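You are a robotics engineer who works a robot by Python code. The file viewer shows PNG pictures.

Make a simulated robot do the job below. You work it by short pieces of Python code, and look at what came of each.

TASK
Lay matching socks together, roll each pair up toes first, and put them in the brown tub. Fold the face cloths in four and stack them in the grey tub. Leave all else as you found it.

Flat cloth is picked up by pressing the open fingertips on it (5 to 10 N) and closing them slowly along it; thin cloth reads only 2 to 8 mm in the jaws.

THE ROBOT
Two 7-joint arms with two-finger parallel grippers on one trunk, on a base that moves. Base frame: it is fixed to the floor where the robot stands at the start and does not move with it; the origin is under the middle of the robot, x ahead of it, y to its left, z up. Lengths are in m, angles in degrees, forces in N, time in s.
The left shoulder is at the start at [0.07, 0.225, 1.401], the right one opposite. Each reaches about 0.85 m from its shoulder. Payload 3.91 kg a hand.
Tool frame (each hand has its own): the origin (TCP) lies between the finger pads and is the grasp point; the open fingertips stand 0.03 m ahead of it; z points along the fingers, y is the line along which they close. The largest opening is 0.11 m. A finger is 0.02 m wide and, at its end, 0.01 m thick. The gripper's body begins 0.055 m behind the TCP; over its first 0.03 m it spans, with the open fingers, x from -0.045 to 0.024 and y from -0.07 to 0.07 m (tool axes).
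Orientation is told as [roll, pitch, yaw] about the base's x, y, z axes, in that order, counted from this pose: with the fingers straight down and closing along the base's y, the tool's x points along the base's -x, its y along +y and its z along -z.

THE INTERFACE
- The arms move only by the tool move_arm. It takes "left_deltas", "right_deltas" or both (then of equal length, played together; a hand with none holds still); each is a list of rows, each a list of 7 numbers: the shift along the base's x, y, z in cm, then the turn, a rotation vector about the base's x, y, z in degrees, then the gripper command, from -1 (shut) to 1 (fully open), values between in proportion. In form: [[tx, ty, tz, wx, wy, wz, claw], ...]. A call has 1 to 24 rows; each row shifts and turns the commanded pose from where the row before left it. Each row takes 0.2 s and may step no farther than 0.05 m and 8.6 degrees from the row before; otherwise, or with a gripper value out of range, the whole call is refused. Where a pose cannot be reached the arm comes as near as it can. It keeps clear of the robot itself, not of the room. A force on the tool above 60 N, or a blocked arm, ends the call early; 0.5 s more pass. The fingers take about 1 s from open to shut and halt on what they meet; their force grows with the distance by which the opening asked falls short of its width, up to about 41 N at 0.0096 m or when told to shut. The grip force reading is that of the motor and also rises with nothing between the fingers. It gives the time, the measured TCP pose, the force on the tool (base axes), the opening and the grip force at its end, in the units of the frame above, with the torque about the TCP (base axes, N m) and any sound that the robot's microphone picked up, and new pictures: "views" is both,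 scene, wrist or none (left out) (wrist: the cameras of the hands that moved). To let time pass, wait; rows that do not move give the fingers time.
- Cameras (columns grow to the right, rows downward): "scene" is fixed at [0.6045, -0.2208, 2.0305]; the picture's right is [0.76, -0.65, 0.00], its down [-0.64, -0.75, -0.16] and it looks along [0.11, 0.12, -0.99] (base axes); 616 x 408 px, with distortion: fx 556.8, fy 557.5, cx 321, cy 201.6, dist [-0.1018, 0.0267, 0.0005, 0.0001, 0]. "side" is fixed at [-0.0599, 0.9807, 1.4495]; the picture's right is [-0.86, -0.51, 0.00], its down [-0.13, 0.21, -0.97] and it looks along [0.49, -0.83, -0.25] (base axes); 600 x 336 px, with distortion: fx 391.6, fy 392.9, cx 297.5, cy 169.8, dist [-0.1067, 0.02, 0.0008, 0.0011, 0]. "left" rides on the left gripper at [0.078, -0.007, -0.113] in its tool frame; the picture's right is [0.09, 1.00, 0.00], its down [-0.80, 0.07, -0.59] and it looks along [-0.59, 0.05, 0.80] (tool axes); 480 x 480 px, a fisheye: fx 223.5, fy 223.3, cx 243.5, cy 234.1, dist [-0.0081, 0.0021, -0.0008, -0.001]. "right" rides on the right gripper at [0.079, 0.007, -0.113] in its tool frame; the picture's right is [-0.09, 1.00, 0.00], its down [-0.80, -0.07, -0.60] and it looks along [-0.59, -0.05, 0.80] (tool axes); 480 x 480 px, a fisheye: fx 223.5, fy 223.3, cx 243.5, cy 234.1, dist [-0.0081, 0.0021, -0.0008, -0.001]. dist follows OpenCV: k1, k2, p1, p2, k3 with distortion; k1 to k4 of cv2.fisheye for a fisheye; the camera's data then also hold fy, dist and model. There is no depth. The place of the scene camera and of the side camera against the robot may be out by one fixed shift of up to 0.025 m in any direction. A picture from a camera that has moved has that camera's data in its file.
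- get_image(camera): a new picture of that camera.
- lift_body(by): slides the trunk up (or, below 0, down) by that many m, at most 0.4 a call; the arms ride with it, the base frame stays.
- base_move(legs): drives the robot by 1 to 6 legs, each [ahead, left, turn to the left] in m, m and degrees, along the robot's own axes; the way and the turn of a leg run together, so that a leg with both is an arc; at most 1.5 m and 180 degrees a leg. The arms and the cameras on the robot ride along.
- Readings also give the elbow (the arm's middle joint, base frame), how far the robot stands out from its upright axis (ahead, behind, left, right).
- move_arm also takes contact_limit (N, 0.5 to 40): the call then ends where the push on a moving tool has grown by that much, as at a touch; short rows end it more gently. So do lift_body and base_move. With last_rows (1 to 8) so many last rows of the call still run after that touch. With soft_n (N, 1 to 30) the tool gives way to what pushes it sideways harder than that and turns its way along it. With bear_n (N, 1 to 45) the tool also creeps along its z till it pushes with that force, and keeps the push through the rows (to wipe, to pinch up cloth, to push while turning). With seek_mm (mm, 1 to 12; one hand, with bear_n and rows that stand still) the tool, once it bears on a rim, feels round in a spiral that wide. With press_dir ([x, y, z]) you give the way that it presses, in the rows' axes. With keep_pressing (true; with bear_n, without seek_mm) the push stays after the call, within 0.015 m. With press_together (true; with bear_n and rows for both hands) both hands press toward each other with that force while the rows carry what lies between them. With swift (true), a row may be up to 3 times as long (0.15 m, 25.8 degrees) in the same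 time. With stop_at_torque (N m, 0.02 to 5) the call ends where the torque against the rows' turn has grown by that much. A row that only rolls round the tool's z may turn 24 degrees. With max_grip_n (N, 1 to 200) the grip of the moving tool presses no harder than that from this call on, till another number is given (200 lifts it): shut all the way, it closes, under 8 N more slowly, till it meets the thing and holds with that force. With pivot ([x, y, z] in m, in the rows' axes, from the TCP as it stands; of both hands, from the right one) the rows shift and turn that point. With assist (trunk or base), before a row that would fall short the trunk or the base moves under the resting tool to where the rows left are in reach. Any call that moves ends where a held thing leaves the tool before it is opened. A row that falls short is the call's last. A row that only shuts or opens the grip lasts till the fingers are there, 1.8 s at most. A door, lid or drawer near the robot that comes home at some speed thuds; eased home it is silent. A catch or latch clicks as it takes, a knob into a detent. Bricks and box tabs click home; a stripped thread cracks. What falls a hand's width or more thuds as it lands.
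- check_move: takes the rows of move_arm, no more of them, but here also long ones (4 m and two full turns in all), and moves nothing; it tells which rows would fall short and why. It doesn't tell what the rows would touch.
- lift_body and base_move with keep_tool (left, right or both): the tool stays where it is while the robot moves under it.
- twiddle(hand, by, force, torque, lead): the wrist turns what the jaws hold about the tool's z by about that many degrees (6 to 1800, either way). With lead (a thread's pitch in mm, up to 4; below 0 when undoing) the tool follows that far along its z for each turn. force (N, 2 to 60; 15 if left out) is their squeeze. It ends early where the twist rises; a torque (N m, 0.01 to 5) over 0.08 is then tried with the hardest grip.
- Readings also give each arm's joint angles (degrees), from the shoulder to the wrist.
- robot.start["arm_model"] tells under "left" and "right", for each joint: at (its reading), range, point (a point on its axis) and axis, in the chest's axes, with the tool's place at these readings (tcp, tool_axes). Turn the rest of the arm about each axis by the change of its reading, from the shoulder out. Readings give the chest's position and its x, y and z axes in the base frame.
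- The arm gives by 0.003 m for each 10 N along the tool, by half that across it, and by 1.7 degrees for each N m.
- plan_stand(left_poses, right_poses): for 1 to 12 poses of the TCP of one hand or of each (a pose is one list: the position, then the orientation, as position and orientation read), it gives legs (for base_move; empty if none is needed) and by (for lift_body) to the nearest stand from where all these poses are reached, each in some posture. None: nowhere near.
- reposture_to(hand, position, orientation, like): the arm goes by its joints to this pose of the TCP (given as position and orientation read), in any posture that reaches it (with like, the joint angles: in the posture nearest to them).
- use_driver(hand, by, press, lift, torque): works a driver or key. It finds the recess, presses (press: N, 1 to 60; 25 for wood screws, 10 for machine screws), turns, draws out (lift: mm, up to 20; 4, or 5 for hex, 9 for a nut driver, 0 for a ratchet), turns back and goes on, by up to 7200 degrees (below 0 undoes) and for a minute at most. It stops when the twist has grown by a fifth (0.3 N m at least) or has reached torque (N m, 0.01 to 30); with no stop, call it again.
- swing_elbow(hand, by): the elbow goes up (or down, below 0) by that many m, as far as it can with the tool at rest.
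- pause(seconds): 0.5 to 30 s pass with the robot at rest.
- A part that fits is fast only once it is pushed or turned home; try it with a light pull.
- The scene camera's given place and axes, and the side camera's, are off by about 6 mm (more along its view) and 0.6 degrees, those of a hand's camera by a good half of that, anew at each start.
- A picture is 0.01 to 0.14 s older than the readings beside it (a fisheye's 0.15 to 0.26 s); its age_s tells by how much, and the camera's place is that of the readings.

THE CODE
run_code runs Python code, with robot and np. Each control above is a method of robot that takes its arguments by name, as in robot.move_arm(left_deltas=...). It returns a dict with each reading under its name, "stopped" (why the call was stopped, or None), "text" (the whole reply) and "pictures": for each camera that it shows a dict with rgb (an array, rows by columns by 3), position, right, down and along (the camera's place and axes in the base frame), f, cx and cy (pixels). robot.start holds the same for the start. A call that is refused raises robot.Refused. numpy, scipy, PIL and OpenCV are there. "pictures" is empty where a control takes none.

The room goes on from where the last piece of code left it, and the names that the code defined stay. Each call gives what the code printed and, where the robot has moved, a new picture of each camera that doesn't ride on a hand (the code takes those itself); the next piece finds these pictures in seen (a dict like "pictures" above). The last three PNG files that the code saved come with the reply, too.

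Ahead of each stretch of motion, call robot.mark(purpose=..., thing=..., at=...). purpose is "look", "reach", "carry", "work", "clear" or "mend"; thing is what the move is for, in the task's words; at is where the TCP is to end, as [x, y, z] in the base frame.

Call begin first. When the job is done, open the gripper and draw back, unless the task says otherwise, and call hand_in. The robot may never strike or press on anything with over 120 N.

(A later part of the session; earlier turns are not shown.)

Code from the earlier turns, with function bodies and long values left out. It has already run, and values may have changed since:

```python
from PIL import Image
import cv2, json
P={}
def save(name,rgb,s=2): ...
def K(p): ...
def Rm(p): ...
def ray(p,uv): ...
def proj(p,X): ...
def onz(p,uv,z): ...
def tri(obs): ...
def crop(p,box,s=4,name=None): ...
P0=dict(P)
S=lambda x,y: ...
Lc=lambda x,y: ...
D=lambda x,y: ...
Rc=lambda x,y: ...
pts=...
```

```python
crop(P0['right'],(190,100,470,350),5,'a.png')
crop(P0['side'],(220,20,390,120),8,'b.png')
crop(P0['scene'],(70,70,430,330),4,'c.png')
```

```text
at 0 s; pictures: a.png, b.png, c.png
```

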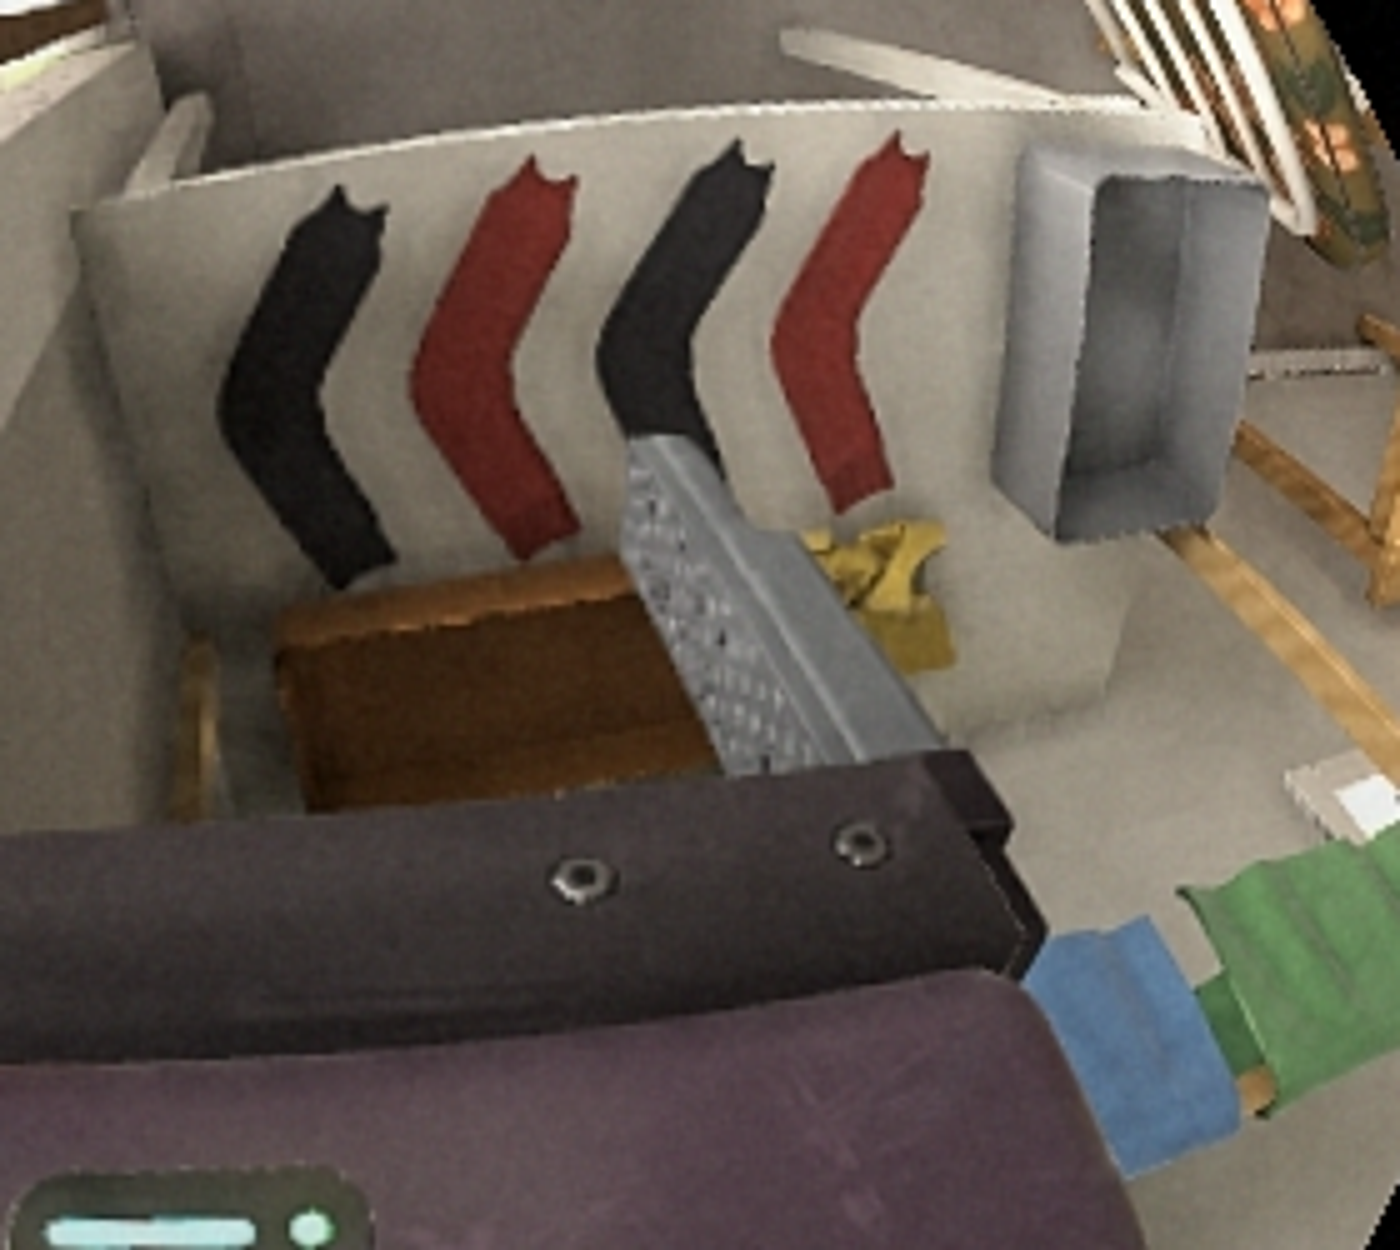

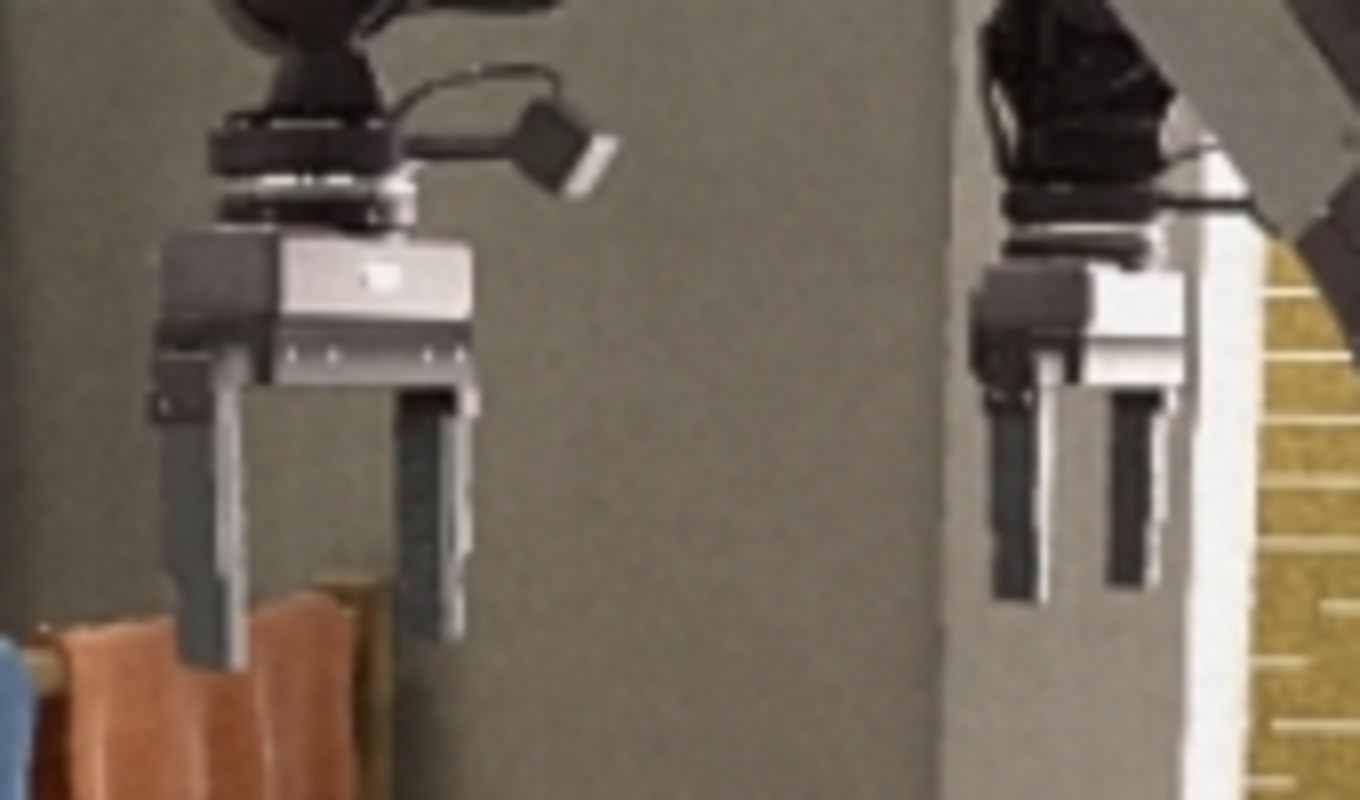

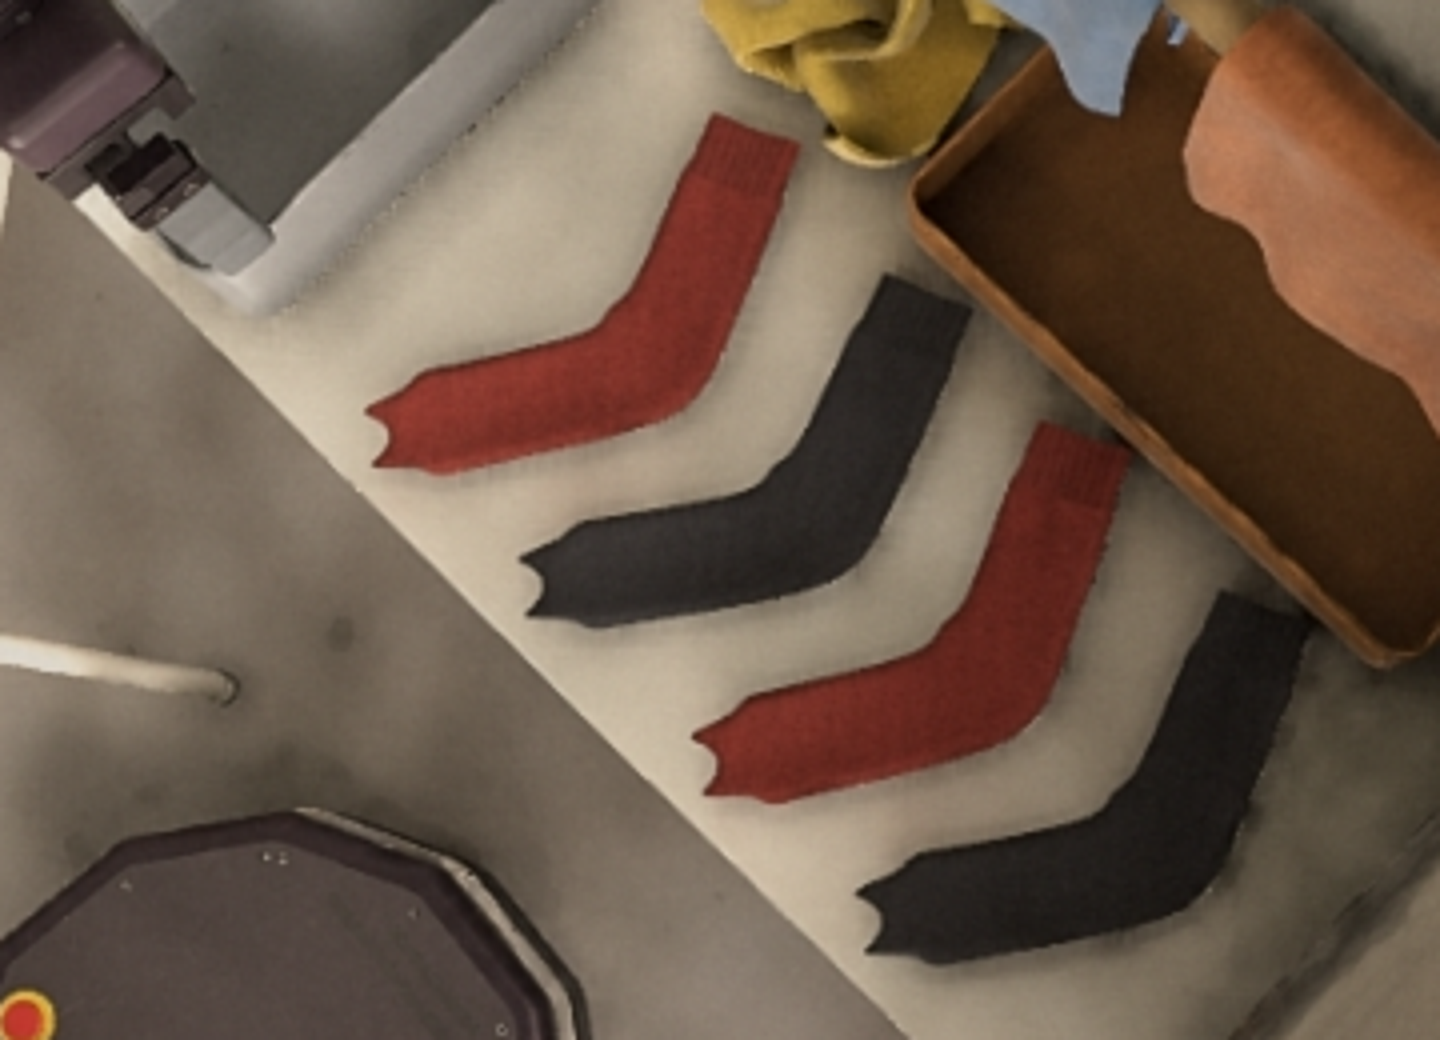

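```python
from scipy.optimize import least_squares
from scipy.spatial.transform import Rotation as Rot
def px(x0,y0,s): return lambda x,y:(x0+(x+.5)/s-.5,y0+(y+.5)/s-.5)
sc=px(70,70,4); lf=px(80,70,5); rt=px(190,100,5); sd=px(20,70,4.5); sd2=px(220,20,8); s25=px(0,0,2.5)
obs={
'r1tL':dict(scene=sc(364,411),left=lf(954,166),right=rt(930,150),side=sd(1103,1122)),
'r1tR':dict(scene=sc(371,466),left=lf(907,136),right=rt(899,130),side=sd(1152,1100)),
'r1cL':dict(scene=sc(714,112),left=lf(913,554),right=rt(893,485)),
'r1cR':dict(scene=sc(801,142),left=lf(843,584),right=rt(840,514)),
'b1tL':dict(scene=sc(518,560),left=lf(746,170),right=rt(775,163),side=sd(1195,1017)),
'b1tR':dict(scene=sc(525,616),left=lf(699,142),right=rt(739,138),side=sd(1239,1000)),
'b1cL':dict(scene=sc(888,272),left=lf(706,558)),
'b1cR':dict(scene=sc(973,309),left=lf(640,584)),
'r2tL':dict(scene=sc(691,736),left=lf(518,182),right=rt(578,175),side=sd(1283,921)),
'r2tR':dict(scene=sc(702,795),left=lf(470,160),right=rt(532,153),side=sd(1321,904)),
'r2cL':dict(scene=sc(1040,421),left=lf(529,565),right=rt(581,529)),
'r2cR':dict(left=lf(472,594),right=rt(524,562)),
'b2tL':dict(scene=sc(855,893),left=lf(332,213),right=rt(388,204),side=sd(1342,846)),
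'b2tR':dict(scene=sc(863,953),left=lf(292,193),right=rt(338,184),side=sd(1379,831)),
'b2cL':dict(scene=sc(1221,590),left=lf(345,580),right=rt(398,560)),
'b2cR':dict(left=lf(300,604),right=rt(342,591)),
'greenRbot':dict(right=rt(1177,889),side=sd(680,403)),
'blueLbot':dict(right=rt(1146,914),side=sd(701,382)),
'blueRbot':dict(scene=sc(1120,116),side=sd(918,319)),
'blueRtop':dict(scene=s25(935,143),side=sd(905,133)),
'stop':dict(scene=s25(191,813),left=(476/1.8,8/1.8),right=(1436/1.8-480,36/1.8)),
'chairfoot':dict(scene=sc(228,687),left=(517/1.8,96/1.8),right=(1467/1.8-480,115/1.8)),
}
st=robot.start
lp=np.array(st['left_position']); rp=np.array(st['right_position'])
known=[('side',lp+[0,0.06,-0.03],sd2(211,668)),('side',lp+[0,-0.06,-0.03],sd2(432,638)),
('side',rp+[0,0.06,-0.03],sd2(1022,602)),('side',rp+[0,-0.06,-0.03],sd2(1134,587)),
('scene',lp+[0,-0.065,-0.03],sc(253,257))]
cams=['scene','side','left','right']
def corr(p,dr,dt):
    q=dict(p); R=Rot.from_rotvec(dr).as_matrix()
    for k in('right','down','along'): q[k]=R@np.array(p[k])
    q['position']=np.array(p['position'])+dt; return q
names=list(obs); X0=np.array([tri([(P0[c],uv) for c,uv in obs[n].items()])[0] for n in names])
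def unpack(x):
    sh=x[24:27]
    return {c:corr(P0[c],x[6*i:6*i+3],x[6*i+3:6*i+6]+(sh if i<2 else 0)) for i,c in enumerate(cams)},x[28:].reshape(-1,3)
def res(x):
    C,X=unpack(x); r=[]
    for n,Xi in zip(names,X):
        for c,uv in obs[n].items(): r+=list((proj(C[c],Xi)[0]-uv)/(0.5 if n[0] in 'rb' and len(n)==4 else 1.))
        if len(n)==4 and n[0] in 'rb': r.append((Xi[2]-x[27])/0.003)
    for c,Xk,uv in known: r+=list((proj(C[c],Xk)[0]-uv)/0.6)
    for i in range(4):
        r+=list(x[6*i:6*i+3]/np.radians(0.4 if i<2 else 0.22)); r+=list(x[6*i+3:6*i+6]/(0.005 if i<2 else 0.0025))
    r+=list(x[24:27]/0.012)
    return np.array(r)
sol=least_squares(res,np.r_[np.zeros(27),0.785,X0.ravel()],loss='soft_l1')
C,X=unpack(sol.x); print(sol.cost,sol.x[24:28])
for i,c in enumerate(cams): print(c,np.degrees(sol.x[6*i:6*i+3]),sol.x[6*i+3:6*i+6])
for n,Xi in zip(names,X): print(n,Xi,[np.round(proj(C[c],Xi)[0]-uv,1) for c,uv in obs[n].items()])
for c,Xk,uv in known: print(c,proj(C[c],Xk)[0]-uv)
CORR={c:(sol.x[6*i:6*i+3],sol.x[6*i+3:6*i+6]+(sol.x[24:27] if i<2 else 0)) for i,c in enumerate(cams)}
```

```text
17.307674479388368 [-0.0076 -0.0149  0.0068  0.7841]
scene [-0.0418  0.1725 -0.    ] [-0.0014 -0.002   0.0077]
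side [0.3667 0.1791 0.0639] [ 0.0002  0.0002 -0.0041]
left [0.0803 0.0549 0.2437] [-0.0003  0.0005 -0.0026]
right [ 0.2454  0.0672 -0.1347] [0.0006 0.0033 0.0001]
r1tL [0.4843 0.2161 0.7823] [array([-0.1, -0. ]), array([-0.1, -0.1]), array([0.2, 0.6]), array([0.2, 0. ])]
r1tR [0.4686 0.1857 0.7855] [array([0.3, 0. ]), array([ 0.1, -0. ]), array([ 0.2, -0.1]), array([0.1, 0.1])]
r1cL [0.7553 0.2237 0.7843] [array([0., 0.]), array([0. , 0.2]), array([ 0. , -0.2])]
r1cR [0.7828 0.1767 0.7834] [array([-0.3, -0.2]), array([-0.2, -0.1]), array([-0.4,  0.2])]
b1tL [0.4998 0.0883 0.7819] [array([-0.1, -0.1]), array([-0.3, -0.1]), array([ 0. , -0.2]), array([-0.2, -0.1])]
b1tR [0.483  0.0591 0.7843] [array([0.1, 0.1]), array([-0. , -0.1]), array([ 0. , -0.1]), array([-0.3, -0. ])]
b1cL [0.7713 0.0806 0.7842] [array([-0. ,  0.1]), array([0.1, 0.2])]
b1cR [0.7952 0.0323 0.7827] [array([-0.2, -0.1]), array([-0.4,  0.1])]
r2tL [ 0.5124 -0.0548  0.7812] [array([-0.2,  0.1]), array([-0.1,  0.1]), array([-0. ,  0.1]), array([-0.1, -0.1])]
r2tR [ 0.4966 -0.0858  0.7842] [array([0. , 0.3]), array([0.1, 0.1]), array([0.2, 0.2]), array([0. , 0.1])]
r2cL [ 0.7819 -0.0453  0.786 ] [array([0.3, 0.1]), array([ 0.3, -0.2]), array([ 0.1, -0. ])]
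r2cR [ 0.8084 -0.09    0.7851] [array([0.2, 0. ]), array([-0.2, -0. ])]
b2tL [ 0.5281 -0.1827  0.7822] [array([-0.1, -0.1]), array([0.1, 0.1]), array([-0.1,  0.2]), array([ 0.5, -0.2])]
b2tR [ 0.511  -0.212   0.7854] [array([0.3, 0. ]), array([-0.2, -0.1]), array([ 0.7, -0.1]), array([0.1, 0.2])]
b2cL [ 0.7969 -0.187   0.7884] [array([0.3, 0. ]), array([ 0.6, -0.4]), array([-0., -0.])]
b2cR [ 0.822  -0.2312  0.7852] [array([0.2, 0.2]), array([-0.2, -0.2])]
greenRbot [0.789 0.231 1.202] [array([-0.1, -0.2]), array([-0.1, -0.2])]
blueLbot [0.7972 0.205  1.2089] [array([0., 0.]), array([0., 0.])]
blueRbot [ 0.8228 -0.0362  1.2083] [array([ 0. , -0.1]), array([0.2, 0.1])]
blueRtop [ 0.8471 -0.0467  1.3483] [array([-0.1,  0.4]), array([-2.1, -0.4])]
stop [-0.078   0.1889  0.2605] [array([ 0. , -0.3]), array([-0.2,  0.2]), array([-0.1, -0.6])]
chairfoot [ 0.1545  0.3768 -0.0085] [array([-0.5, -0.2]), array([-0.5,  0.5]), array([-0.5, -0.1])]
side [ 0.2122 -0.0088]
side [-0.1333  0.2211]
side [-0.0025  0.1818]
side [0.0108 0.0451]
scene [-0.0881 -0.1763]
at 0 s; pictures: none, as the robot has not moved
```

```python
def fix(c,p):
    dr,dt=CORR[c]
    if c in('scene','side'): return corr(p,dr,dt)
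    R0=Rm(P0[c]); R1=Rm(p); T=R1.T@R0
    return corr(p,T@dr,T@dt)
def grab(*cs):
    return [fix(c,robot.get_image(camera=c)['pictures'][c]) for c in cs]
ZT=0.78
def top(p,z=0.783,xr=(0.38,1.1),yr=(-0.45,0.65),s=1400,grid=0.05,name=None,marks=()):
    H=int((xr[1]-xr[0])*s); W=int((yr[1]-yr[0])*s)
    xs=xr[1]-np.arange(H)/s; ys=yr[1]-np.arange(W)/s
    st_=4
    Xg,Yg=np.meshgrid(xr[1]-np.linspace(0,H-1,H//st_)/s,yr[1]-np.linspace(0,W-1,W//st_)/s,indexing='ij')
    uv=proj(p,np.c_[Xg.ravel(),Yg.ravel(),np.full(Xg.size,z)]).reshape(Xg.shape+(2,)).astype(np.float32)
    mx,my=np.meshgrid(np.linspace(0,Xg.shape[1]-1,W,dtype=np.float32),np.linspace(0,Xg.shape[0]-1,H,dtype=np.float32))
    from scipy.ndimage import map_coordinates as mc
    U=mc(uv[...,0],[my,mx],order=1); V=mc(uv[...,1],[my,mx],order=1)
    im=cv2.remap(np.ascontiguousarray(p['rgb']).astype(np.uint8),U,V,cv2.INTER_CUBIC)
    if grid:
        ov=im.copy()
        for x in np.arange(np.ceil(xr[0]/grid)*grid,xr[1],grid):
            r=int(round((xr[1]-x)*s)); cv2.line(ov,(0,r),(W,r),(0,255,255),1); cv2.putText(im,'%.2f'%x,(2,r-2),0,0.5,(255,255,0),1);cv2.putText(ov,'%.2f'%x,(2,r-2),0,0.5,(255,255,0),1)
        for y in np.arange(np.ceil(yr[0]/grid)*grid,yr[1],grid):
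            c=int(round((yr[1]-y)*s)); cv2.line(ov,(c,0),(c,H),(0,255,255),1); cv2.putText(im,'%.2f'%y,(c+2,14),0,0.5,(255,255,0),1);cv2.putText(ov,'%.2f'%y,(c+2,14),0,0.5,(255,255,0),1)
        im=cv2.addWeighted(im,0.72,ov,0.28,0)
    for m in marks: cv2.circle(im,(int((yr[1]-m[1])*s),int((xr[1]-m[0])*s)),4,(0,255,0),-1)
    if name: Image.fromarray(im).save(name)
    return im
top(C['scene'],name='a.png'); top(C['left'],name='b.png')
def T(**o): 
    X,e=tri([(C[c],uv) for c,uv in o.items()]); return X,e
l18=px(0,0,1.8); r18=lambda x,y:((x+.5)/1.8-.5-480,(y+.5)/1.8-.5)
print('brown NL',T(scene=sc(912,200),left=lf(730,632),side=sd(862,836)))
print('brown NR',T(scene=sc(1385,662),left=lf(228,655),side=sd(1100,668),right=rt(280,648)))
print('brown FL',T(left=lf(740,848),side=sd(674,795)))
print('grey FR',T(scene=s25(537,120),left=lf(1092,635),side=sd(645,945),right=rt(1057,540)))
print('grey FL',T(left=lf(1358,645),side=sd(405,1100),right=rt(1212,520)))
print('grey NR',T(left=lf(1125,175),side=sd(1030,1055),right=rt(1100,178)))
print('grey NL',T(left=lf(1432,222),right=rt(1268,188)))
print('postR top',T(scene=s25(1368,525),side=sd(1100,103)))
print('postL top',T(left=l18(762,585),side=sd(198,217)))
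print('green R top',T(right=rt(1268,1112),side=sd(662,170)))
print('blue L top',T(right=rt(1238,1130),side=sd(690,163)))
print('orange L top',T(scene=s25(975,180),side=sd(930,127)))
print('orange R top',T(scene=s25(1313,482),side=sd(1095,112)))
print('orange R bot',T(scene=s25(1190,548),side=sd(1103,270)))
print('orange L bot',T(scene=s25(918,272),side=sd(938,311)))
print('table',onz(C['side'],[sd(105,1135),sd(1465,768),sd(1113,1197),sd(360,985),sd(680,790)],ZT))
print('table',onz(C['left'],[lf(1385,160),lf(1200,875),lf(400,890)],ZT))
```

```text
brown NL (array([0.7981, 0.0942, 0.8393]), [array([-2. , -0.4]), array([-2.3, -0.6]), array([-1.8,  0.2])])
brown NR (array([ 0.8342, -0.2763,  0.8396]), [array([ 1.3, -1. ]), array([-1. , -0.8]), array([0.1, 0.3]), array([1. , 0.1])])
brown FL (array([0.9763, 0.1163, 0.8394]), [array([-0.5, -1.1]), array([-1.1, -0.6])])
grey FR (array([0.7566, 0.3314, 0.8796]), [array([-1.1,  0.6]), array([-0.4, -0.4]), array([-1.3, -0.5]), array([-0.4,  0.1])])
grey FL (array([0.7376, 0.5174, 0.8817]), [array([-1.3, -0.5]), array([-1.6, -0.7]), array([ 0.5, -0.6])])
grey NR (array([0.4707, 0.2988, 0.8819]), [array([0.2, 0.2]), array([0.7, 0.2]), array([0. , 0.3])])
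grey NL (array([0.4525, 0.4968, 0.8708]), [array([-0.2,  0.4]), array([ 0.2, -0.3])])
postR top (array([ 0.877 , -0.3473,  1.3522]), [array([-1. ,  3.4]), array([-1.1, -0.3])])
postL top (array([0.7706, 0.5326, 1.3563]), [array([-0.1, -0.3]), array([-0.1, -0.4])])
green R top (array([0.8037, 0.2186, 1.3472]), [array([-0.2, -0.5]), array([-0.2, -0.6])])
blue L top (array([0.8057, 0.1938, 1.3493]), [array([-0.2, -0.6]), array([-0.2, -0.6])])
orange L top (array([ 0.8457, -0.079 ,  1.3508]), [array([-0.6,  3. ]), array([-1.1, -0.5])])
orange R top (array([ 0.867 , -0.3159,  1.3479]), [array([-2.2,  7.6]), array([-2.5, -0.7])])
orange R bot (array([ 0.8443, -0.3062,  1.2076]), [array([-0.3,  0.9]), array([-0.3, -0.1])])
orange L bot (array([ 0.8315, -0.0671,  1.2094]), [array([-0.2,  0.8]), array([-0.3, -0.1])])
table [[ 1.0002  0.5686  0.78  ]
 [ 0.5054 -0.3707  0.78  ]
 [ 0.4406  0.269   0.78  ]
 [ 1.023   0.3717  0.78  ]
 [ 1.0728  0.0256  0.78  ]]
table [[ 0.417   0.5038  0.78  ]
 [ 1.0229  0.518   0.78  ]
 [ 1.1039 -0.1858  0.78  ]]
at 0 s; pictures: a.png, b.png
```

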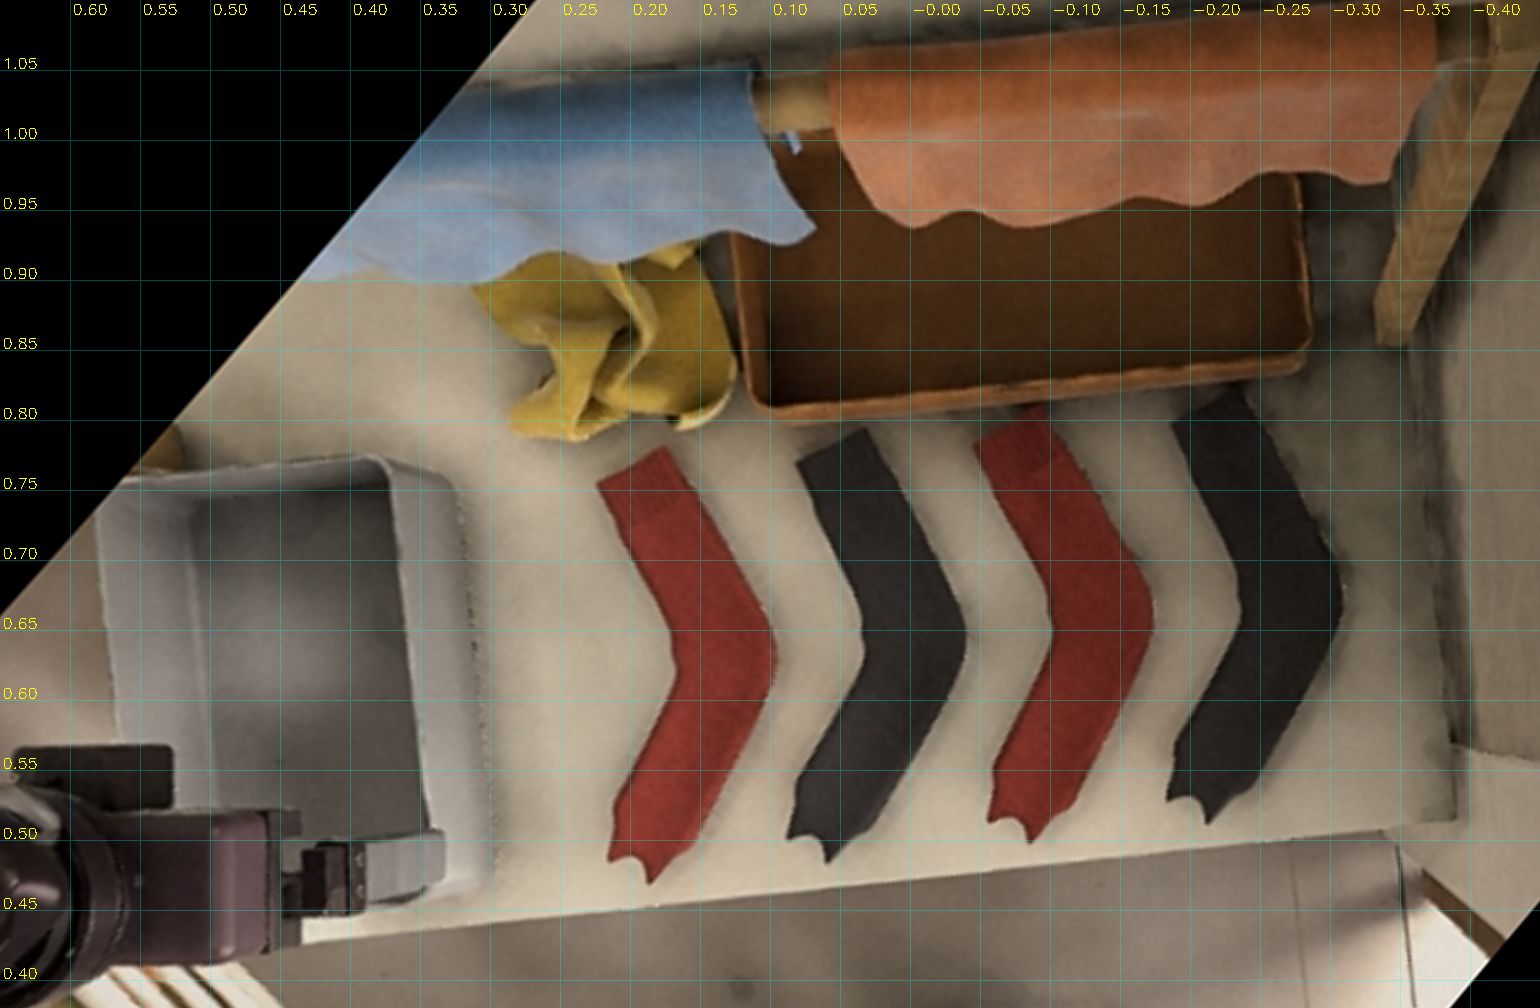

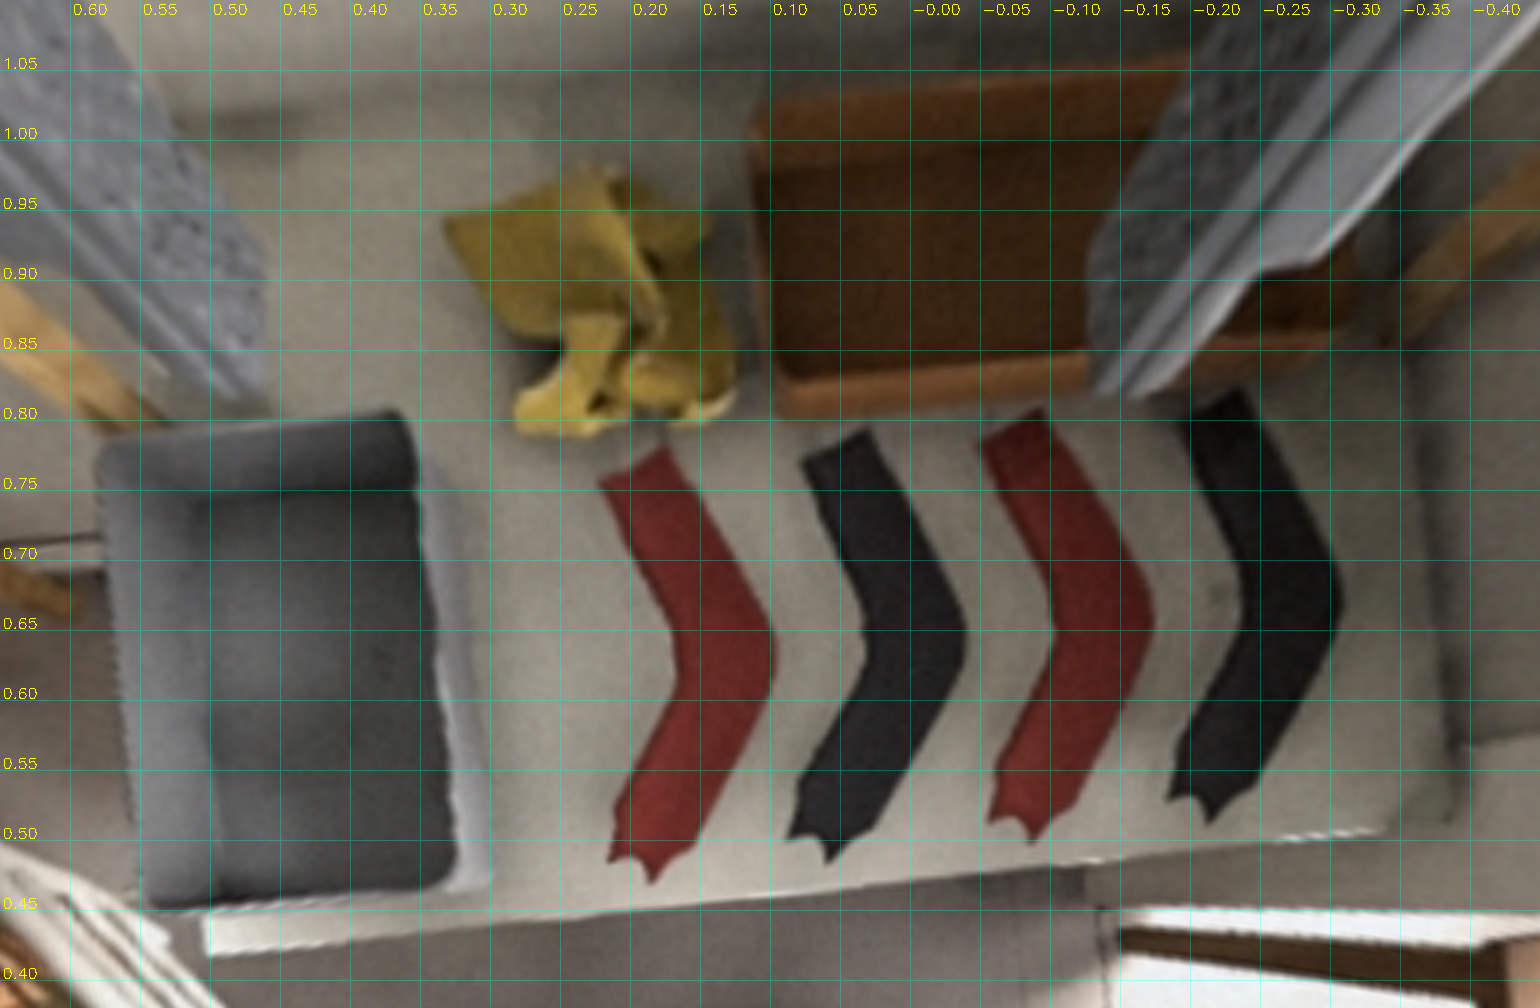

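```python
import time
AM=robot.start['arm_model']
def rod(a,t):
    Kx=np.array([[0,-a[2],a[1]],[a[2],0,-a[0]],[-a[1],a[0],0]]); return np.eye(3)+np.sin(t)*Kx+(1-np.cos(t))*Kx@Kx
MD={}
for h in('left','right'):
    m=AM[h]; ax=np.array(m['axis']); ax/=np.linalg.norm(ax,axis=1,keepdims=True)
    MD[h]=dict(q0=np.radians(m['at']),lim=np.radians(m['range']),pt=np.array(m['point']),ax=ax,tcp=np.array(m['tcp']),R=np.array(m['tool_axes']).T)
def fk(h,q):
    m=MD[h]; R=np.eye(3); t=np.zeros(3); pts=[]; axs=[]
    for i in range(7):
        pts.append(R@m['pt'][i]+t); axs.append(R@m['ax'][i])
        Ri=rod(m['ax'][i],q[i]-m['q0'][i]); t=t+R@(m['pt'][i]-Ri@m['pt'][i]); R=R@Ri
    return R@m['tcp']+t,R@m['R'],np.array(pts),np.array(axs)
R0=np.diag([-1.,1,-1])
def Rof(rpy): return Rot.from_euler('xyz',rpy,degrees=True).as_matrix()@R0
def rpyof(R): return Rot.from_matrix(R@R0.T).as_euler('xyz',degrees=True)
def ik1(h,p,R,q,it=60,marg=np.radians(2)):
    lim=MD[h]['lim']; q=q.copy(); lo=lim[:,0]+marg; hi=lim[:,1]-marg
    for k in range(it):
        pp,RR,pts,axs=fk(h,q); e=np.r_[p-pp,0.2*Rot.from_matrix(R@RR.T).as_rotvec()]
        if np.linalg.norm(e)<4e-4: return q,True
        J=np.vstack([np.cross(axs,pp-pts).T,0.2*axs.T])
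        for _ in range(3):
            dq=J.T@np.linalg.solve(J@J.T+2e-4*np.eye(6),e)
            bad=((q<=lo+1e-6)&(dq<0))|((q>=hi-1e-6)&(dq>0))
            if not bad.any(): break
            J[:,bad]=0
        q=np.clip(q+dq*min(1,0.4/(np.abs(dq).max()+1e-9)),lo,hi)
    return q,False
def tochest(stand,p,R):
    x,y,hd,z=stand; Rz=rod([0,0,1.],np.radians(hd)); return Rz.T@(np.array(p)-[x,y,z])-[0.0055,0,0],Rz.T@R
def fromchest(stand,p):
    x,y,hd,z=stand; Rz=rod([0,0,1.],np.radians(hd)); return (np.array(p)+[0.0055,0,0])@Rz.T+[x,y,z]
rng=np.random.default_rng(0)
def ikall(h,stand,p,R,n=12):
    pc,Rc_=tochest(stand,p,R); lim=MD[h]['lim']; out=[]
    for k in range(n):
        q,ok=ik1(h,pc,Rc_,MD[h]['q0'] if k==0 else rng.uniform(lim[:,0],lim[:,1]))
        if ok: out.append(q)
    return out
for h in('left','right'):
    p,R,pts,axs=fk(h,np.zeros(7)); print(h,p,R,pts,axs,sep='\n')
print(robot.plan_stand(left_poses=[[0.77,-0.21,0.81,0,0,0],[0.74,0.19,0.81,0,0,0],[0.6,0.41,0.85,0,0,0]],right_poses=[[0.55,-0.21,0.81,0,0,0],[0.51,0.19,0.81,0,0,0],[0.88,-0.05,0.85,0,0,0]]))
```

```text
left
[ 0.068   0.2254 -0.8497]
[[-1.     -0.0001  0.004 ]
 [-0.      1.     -0.0007]
 [-0.004  -0.0007 -1.    ]]
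[[ 0.0645  0.156   0.0003]
 [ 0.0645  0.226   0.0002]
 [ 0.0649  0.2259 -0.0898]
 [ 0.0858  0.2257 -0.2996]
 [ 0.0668  0.2255 -0.5847]
 [ 0.0671  0.2255 -0.6597]
 [ 0.0674  0.2254 -0.7147]]
[[ 0.     -1.      0.0007]
 [ 1.      0.      0.004 ]
 [-0.004   0.0007  1.    ]
 [-0.     -1.      0.0007]
 [ 1.      0.      0.0039]
 [ 0.     -1.      0.0007]
 [-0.004   0.0007  1.    ]]
right
[ 0.0678 -0.2247 -0.8494]
[[-1.      0.      0.004 ]
 [ 0.      1.     -0.0007]
 [-0.004  -0.0007 -1.    ]]
[[ 0.0645 -0.154   0.0006]
 [ 0.0645 -0.224   0.0006]
 [ 0.0649 -0.224  -0.0894]
 [ 0.0857 -0.2242 -0.2993]
 [ 0.0668 -0.2245 -0.5844]
 [ 0.0671 -0.2245 -0.6594]
 [ 0.0673 -0.2246 -0.7144]]
[[ 0.     -1.      0.0007]
 [-1.     -0.     -0.0039]
 [ 0.004  -0.0007 -1.    ]
 [-0.     -1.      0.0008]
 [-1.      0.     -0.0039]
 [-0.     -1.      0.0007]
 [ 0.004  -0.0007 -1.    ]]
{'stopped': None, 'text': 'legs: None\nby: None', 'legs': None, 'by': None, 'pictures': {}}
at 0 s; pictures: scene, side
```

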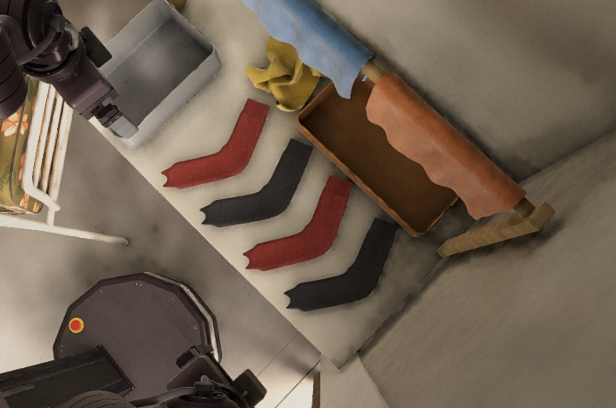

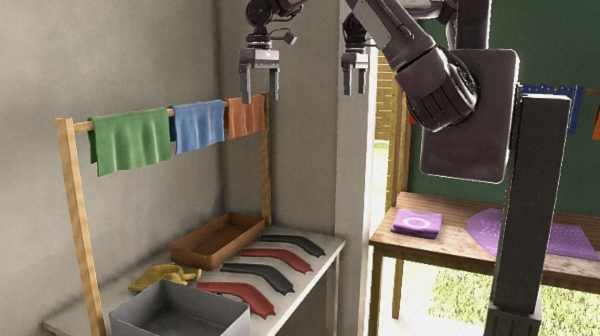

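```python
def ony(p,uv,y):
    d=ray(p,uv); o=np.array(p['position']); t=(y-o[1])/d[:,1]
    return o+d*t[:,None]
for y in (0.1,0.15): print(y,ony(C['side'],[s25(1052,430),s25(1255,458),s25(1295,130),s25(1235,765),s25(1340,785),s25(1305,240),s25(1425,250),s25(1220,775),s25(1355,800)],y))
print('base',onz(C['scene'],[s25(362,682),s25(470,715),s25(540,795),s25(555,890),s25(250,700),s25(180,765),s25(135,860)],0.22))
print('column',onz(C['scene'],[s25(250,862),s25(335,975)],0.25))
def reach(h,stand,p,rpy,n=6): return len(ikall(h,stand,p,Rof(rpy),n))>0
t=time.time()
for stand in [(0.18,0,6,1.25),(0.22,0,6,1.15),(0.22,0,6,1.25)]:
    print(stand)
    for x in (0.9,0.8,0.7,0.6,0.5):
        print(x,' '.join(('L' if reach('left',stand,[x,y,0.81],[0,0,0],3) else '.')+('R' if reach('right',stand,[x,y,0.81],[0,0,0],3) else '.') for y in (0.4,0.3,0.2,0.1,0,-0.1,-0.2)))
print(time.time()-t)
```

```text
0.1 [[ 0.1257  0.1     1.2253]
 [-0.0444  0.1     1.2247]
 [-0.0451  0.1     1.4872]
 [-0.0669  0.1     0.9395]
 [-0.1531  0.1     0.9454]
 [-0.0608  0.1     1.404 ]
 [-0.1448  0.1     1.4016]
 [-0.056   0.1     0.9256]
 [-0.1671  0.1     0.9345]]
0.15 [[ 0.1146  0.15    1.2384]
 [-0.0457  0.15    1.2378]
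 [-0.0464  0.15    1.4852]
 [-0.0669  0.15    0.9691]
 [-0.1482  0.15    0.9746]
 [-0.0612  0.15    1.4067]
 [-0.1404  0.15    1.4046]
 [-0.0566  0.15    0.956 ]
 [-0.1613  0.15    0.9644]]
base [[ 0.1884  0.1862  0.22  ]
 [ 0.2726  0.0602  0.22  ]
 [ 0.279  -0.079   0.22  ]
 [ 0.218  -0.1852  0.22  ]
 [ 0.0573  0.2643  0.22  ]
 [-0.0679  0.2572  0.22  ]
 [-0.19    0.1975  0.22  ]]
column [[-0.0593  0.0917  0.25  ]
 [-0.0598 -0.0897  0.25  ]]
(0.18, 0, 6, 1.25)
0.9 .. .. .. .. .. .. ..
0.8 .. L. L. .. .R .. .R
0.7 L. L. L. LR LR .R .R
0.6 L. L. LR L. LR LR .R
0.5 L. L. LR L. L. L. .R
(0.22, 0, 6, 1.15)
0.9 .. .. L. .. .. .R ..
0.8 L. L. L. LR LR .R .R
0.7 L. L. L. L. LR L. .R
0.6 L. L. L. L. .. L. .R
0.5 L. L. L. .R .R .. ..
(0.22, 0, 6, 1.25)
0.9 .. .. .. .. .. .R ..
0.8 L. L. L. LR .. .R ..
0.7 L. L. L. LR LR .. .R
0.6 L. L. LR LR LR LR .R
0.5 L. L. L. L. .R .R .R
7.540882349014282
at 0 s; pictures: none, as the robot has not moved
```

```python
def rodb(a,t):
    Kx=np.array([[0,-a[2],a[1]],[a[2],0,-a[0]],[-a[1],a[0],0]]); return np.eye(3)+np.sin(t)[:,None,None]*Kx+(1-np.cos(t))[:,None,None]*(Kx@Kx)
def fkb(h,Q):
    m=MD[h]; n=len(Q); R=np.tile(np.eye(3),(n,1,1)); t=np.zeros((n,3)); pts=np.zeros((n,7,3)); axs=np.zeros((n,7,3))
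    for i in range(7):
        pts[:,i]=R@m['pt'][i]+t; axs[:,i]=R@m['ax'][i]
        Ri=rodb(m['ax'][i],Q[:,i]-m['q0'][i]); t=t+np.einsum('nij,nj->ni',R,m['pt'][i]-Ri@m['pt'][i]); R=R@Ri
    return R@m['tcp']+t,R@m['R'],pts,axs
def ikb(h,stand,p,R,n=150,it=50,marg=2,Q=None):
    pc,Rc_=tochest(stand,p,R); lim=MD[h]['lim']; lo=lim[:,0]+np.radians(marg); hi=lim[:,1]-np.radians(marg)
    if Q is None: Q=rng.uniform(lo,hi,(n,7))
    for k in range(it):
        pp,RR,pts,axs=fkb(h,Q); e=np.c_[pc-pp,0.2*Rot.from_matrix(Rc_@RR.transpose(0,2,1)).as_rotvec()]
        J=np.concatenate([np.cross(axs,pp[:,None]-pts),0.2*axs],2).transpose(0,2,1)
        for _ in range(2):
            dq=np.einsum('nji,nj->ni',J,np.linalg.solve(J@J.transpose(0,2,1)+2e-4*np.eye(6),e[...,None])[...,0])
            bad=((Q<=lo+1e-6)&(dq<0))|((Q>=hi-1e-6)&(dq>0)); J=J*(~bad)[:,None,:]
        Q=np.clip(Q+dq*np.minimum(1,0.5/(np.abs(dq).max(1,keepdims=True)+1e-9)),lo,hi)
    ok=np.linalg.norm(e,axis=1)<1e-3
    return Q[ok],fromchest(stand,pts[ok,3])
def show(h,stand,p,rpy,k=8):
    Q,E=ikb(h,stand,p,Rof(rpy)); print(h,p,rpy,len(Q))
    if len(Q):
        o=np.argsort(E[:,2]); 
        for i in o[np.unique(np.linspace(0,len(o)-1,k).astype(int))]: print('   ',np.degrees(Q[i]).round(0),E[i].round(2))
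def onplane(p,uv,p0,n):
    d=ray(p,uv); o=np.array(p['position']); t=((np.array(p0)-o)@n)/(d@n); return o+d*t[:,None]
TH=np.radians(6.2); U=np.array([np.cos(TH),np.sin(TH),0]); V=np.array([-np.sin(TH),np.cos(TH),0]); Z=np.array([0,0,1.])
print('wall',onplane(C['side'],[s25(838,400),s25(912,400),s25(930,400),s25(550,300)],[0.56,-0.385,0],V))
print('wall end floor',T(left=lf(405,97),right=rt(135,40)), onz(C['scene'],[s25(800,885)],0))
print('chair',T(left=l18(700,238),right=r18(1668,272)),T(left=l18(725,262),right=r18(1685,275)))
print('stall',T(side=s25(925,605),right=r18(1205,213)))
stand=(0.22,0.04,0,1.25)
show('right',stand,[0.785,-0.22,0.81],[0,0,118]); show('right',stand,[0.785,-0.22,0.81],[0,0,-62])
show('right',stand,[0.745,0.19,0.81],[0,0,118]); show('right',stand,[0.745,0.19,0.81],[0,0,-62])
show('left',stand,[0.555,-0.215,0.81],[0,0,-118]); show('left',stand,[0.555,-0.215,0.81],[0,0,62])
show('left',stand,[0.515,0.185,0.81],[0,0,-118]); show('left',stand,[0.515,0.185,0.81],[0,0,62])
```

```text
wall [[ 0.5662 -0.3843  1.101 ]
 [ 0.4491 -0.3971  1.1126]
 [ 0.4216 -0.4     1.1153]
 [ 1.0987 -0.3265  1.2287]]
wall end floor (array([ 0.4448, -0.4237, -0.0292]), [array([-0.1,  0.3]), array([ 0.1, -0.4])]) [[ 0.4477 -0.3998  0.    ]]
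chair (array([0.5058, 0.647 , 0.7893]), [array([-3.5,  4.1]), array([ 2.4, -3.5])]) (array([0.5273, 0.7798, 0.742 ]), [array([-0.9,  1.2]), array([ 0.6, -1.1])])
stall (array([ 0.4235, -0.4271,  0.7701]), [array([-0.4, -0. ]), array([-0.2, -0.4])])
right [0.785, -0.22, 0.81] [0, 0, 118] 87
    [  23.    2.    5.   73.   -4.  -96. -119.] [ 0.43 -0.19  0.98]
    [  26.    2.   -5.   69.   39.  -96. -154.] [ 0.44 -0.19  0.99]
    [ 35.  -2.  -5.  55.  78. -91. 169.] [ 0.48 -0.17  1.02]
    [ 35.  -2.  -4.  55.  79. -91. 168.] [ 0.48 -0.17  1.02]
    [ 62.  32. -72.  55. -78. -20. -11.] [ 0.53 -0.33  1.13]
    [  86.   30. -122.   64.  -57.   11.   10.] [ 0.56 -0.32  1.22]
    [  94.   25. -140.   68.  -45.   20.   22.] [ 0.57 -0.3   1.25]
    [ 96. -14. 145.  69.  40.  22.  90.] [ 0.58 -0.12  1.26]
right [0.785, -0.22, 0.81] [0, 0, -62] 74
    [ 23.   2.   4.  73.   0. -96.  58.] [ 0.43 -0.19  0.98]
    [ 30.   4.  14.  62. -64. -95. 111.] [ 0.46 -0.21  1.  ]
    [ 35.  -2.  -5.  55.  77. -92. -10.] [ 0.48 -0.17  1.02]
    [ 57.  31. -60.  53. -81. -29. 165.] [ 0.52 -0.32  1.11]
    [ 61.  32. -71.  55. -78. -21. 168.] [ 0.53 -0.33  1.13]
    [  85.   30. -122.   64.  -58.   11. -170.] [ 0.56 -0.32  1.22]
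    [ 95. -15. 143.  68.  42.  21. -88.] [ 0.58 -0.12  1.26]
    [ 96. -14. 145.  69.  40.  23. -90.] [ 0.58 -0.12  1.26]
right [0.745, 0.19, 0.81] [0, 0, 118] 0
right [0.745, 0.19, 0.81] [0, 0, -62] 0
left [0.555, -0.215, 0.81] [0, 0, -118] 0
left [0.555, -0.215, 0.81] [0, 0, 62] 0
left [0.515, 0.185, 0.81] [0, 0, -118] 61
    [ -26.   -6.   -2.  123.  -45. -100.  -74.] [0.18 0.23 0.97]
    [ -14.   24.  -39.  122.   53. -101. -127.] [0.24 0.37 0.97]
    [ -24.  -15.    5.  121.  -65. -103.  -64.] [0.19 0.19 0.98]
    [ -22.  -21.   10.  119.  -77. -106.  -59.] [0.21 0.16 0.98]
    [ 50.  46. -85. 119. -81. -35.  41.] [0.46 0.47 1.11]
    [ 53.  46. -88. 119. -79. -34.  42.] [0.47 0.47 1.12]
    [  84.   38. -125.  122.  -58.  -23.   51.] [0.54 0.44 1.22]
    [ 100.   23. -145.  123.  -40.  -16.   60.] [0.57 0.37 1.29]
left [0.515, 0.185, 0.81] [0, 0, 62] 54
    [-18.  20. -34. 123.  41. -99.  60.] [0.22 0.36 0.97]
    [-27.   0.  -9. 124. -27. -98.  96.] [0.17 0.26 0.97]
    [-27.   7. -15. 125.  -7. -97.  86.] [0.17 0.3  0.97]
    [  -4.   29.  -52.  120.   75. -105.   43.] [0.29 0.4  0.98]
    [   1.   31.  -57.  119.   82. -107.   41.] [0.31 0.41 0.98]
    [  65.   45. -103.  120.  -72.  -30. -135.] [0.5  0.46 1.15]
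    [  90.   34. -132.  122.  -53.  -20. -127.] [0.55 0.42 1.24]
    [ 100.   23. -145.  123.  -40.  -16. -120.] [0.57 0.37 1.29]
at 0 s; pictures: none, as the robot has not moved
```

```python
def wallclear(E): # distance of points from the right wall (plane, ending at x~0.44)
    d=(E-np.array([0.56,-0.385,0]))@V; a=-((E-np.array([0.44,-0.398,0]))@U)
    return np.where(a>0,np.hypot(a,np.maximum(d,0)),d)
def marg(h,Q):
    lim=np.degrees(MD[h]['lim']); q=np.degrees(Q); return np.minimum(q-lim[:,0],lim[:,1]-q)
def feas(h,stand,p,rpy,n=24):
    Q,E=ikb(h,stand,p,Rof(rpy),n=n,it=30,marg=4)
    if not len(Q): return 0,0
    ok=wallclear(E)>0.09
    up=np.abs(Q[:,2])>np.radians(60)
    return int((ok&up).sum()),int((ok&~up).sum())
toes=[[0.555,-0.215,0.81],[0.54,-0.085,0.81],[0.527,0.057,0.81],[0.515,0.185,0.81]]
cuffs=[[0.785,-0.222,0.81],[0.772,-0.08,0.81],[0.76,0.045,0.81],[0.745,0.19,0.81]]
t=time.time()
for z in (1.25,1.33,1.40):
  for (x,y,hd) in [(0.25,0,0),(0.32,0,0),(0.25,0,-12),(0.32,0,12),(0.32,0.03,-15)]:
    s=(x,y,hd,z)
    f=lambda h,L,yaw:' '.join('%2d/%-2d'%feas(h,s,p,[0,0,yaw]) for p in L)
    print(s,'Ltoe',f('left',toes,-118),'Rcuff',f('right',cuffs,118),'| Rtoe',f('right',toes,62),'Lcuff',f('left',cuffs,-62))
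print(time.time()-t)
```

```text
(0.25, 0, 0, 1.25) Ltoe  0/0   3/4   5/4   7/3  Rcuff  0/7   4/2   5/2   0/0  | Rtoe  0/6   0/9   4/2   6/3  Lcuff  0/0   6/5   8/3   5/1 
(0.32, 0, 0, 1.25) Ltoe  2/0   8/2   4/3   8/3  Rcuff  0/5   0/2   3/6   0/0  | Rtoe  0/1   1/5   7/2   7/0  Lcuff  0/0   4/5   7/2   9/3 
(0.25, 0, -12, 1.25) Ltoe  9/2   5/6   4/4   2/9  Rcuff  0/11  5/6   0/0   0/0  | Rtoe  0/4   2/4   7/2   0/0  Lcuff  0/0   3/4   6/4   4/5 
(0.32, 0, 12, 1.25) Ltoe  0/0  11/1   4/5   8/2  Rcuff  4/8   1/3   3/7   4/4  | Rtoe  0/3   0/2   7/5   6/1  Lcuff  0/0   0/0   8/2   8/5 
(0.32, 0.03, -15, 1.25) Ltoe  3/5   6/2   5/5   4/7  Rcuff  0/6   1/7   4/3   0/0  | Rtoe  0/5   1/3   8/2   9/0  Lcuff  0/0   6/3   6/3   3/9 
(0.25, 0, 0, 1.33) Ltoe  0/0   5/4   4/7   6/6  Rcuff  1/11  5/6   5/7   0/0  | Rtoe  0/6   0/5   4/6   9/0  Lcuff  0/0   0/10  7/10  4/5 
(0.32, 0, 0, 1.33) Ltoe  9/0   3/2   3/4  11/6  Rcuff  0/7   3/9   3/5   0/0  | Rtoe  0/5   2/4   4/2  14/0  Lcuff  0/0   4/5   3/7   2/9 
(0.25, 0, -12, 1.33) Ltoe  7/9   3/4   6/6   6/9  Rcuff  6/8   3/4   0/0   0/0  | Rtoe  0/12  1/5   8/3   0/0  Lcuff  0/0   3/4   4/11  8/7 
(0.32, 0, 12, 1.33) Ltoe  0/0  11/0   4/6   6/10 Rcuff  7/4   2/3   4/8   5/8  | Rtoe  0/3   1/5  11/2  13/0  Lcuff  0/0   0/0   2/8   3/7 
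(0.32, 0.03, -15, 1.33) Ltoe  7/3   5/2   6/3   8/5  Rcuff  0/2   3/5   2/6   0/0  | Rtoe  0/10  0/3   9/0  13/0  Lcuff  0/0   2/8   4/8   1/8 
(0.25, 0, 0, 1.4) Ltoe  0/0   5/1   7/4   5/5  Rcuff  4/12  7/3   0/6   0/0  | Rtoe  0/5   0/6   0/7  13/0  Lcuff  0/0   0/0   1/9   4/8 
(0.32, 0, 0, 1.4) Ltoe  0/0   4/3   6/2   7/8  Rcuff  0/4   2/7   1/8   0/0  | Rtoe  0/7   1/2  11/1  11/0  Lcuff  0/0   3/2   3/5   4/6 
(0.25, 0, -12, 1.4) Ltoe  8/4   3/9   7/7   6/9  Rcuff  1/9   0/9   0/0   0/0  | Rtoe  0/6   3/10  9/2   0/0  Lcuff  0/0   4/5   1/9   7/8 
(0.32, 0, 12, 1.4) Ltoe  0/0   9/1   5/3   4/4  Rcuff  4/2   2/7   5/5   0/4  | Rtoe  0/4   0/5   5/9   9/0  Lcuff  0/0   0/0   4/10  3/5 
(0.32, 0.03, -15, 1.4) Ltoe  6/5   8/2   6/6  11/3  Rcuff  0/5   2/5   0/9   0/0  | Rtoe  0/5   1/5   7/1  13/0  Lcuff  0/0   3/9   3/6   3/10
3.199836254119873
at 0 s; pictures: none, as the robot has not moved
```

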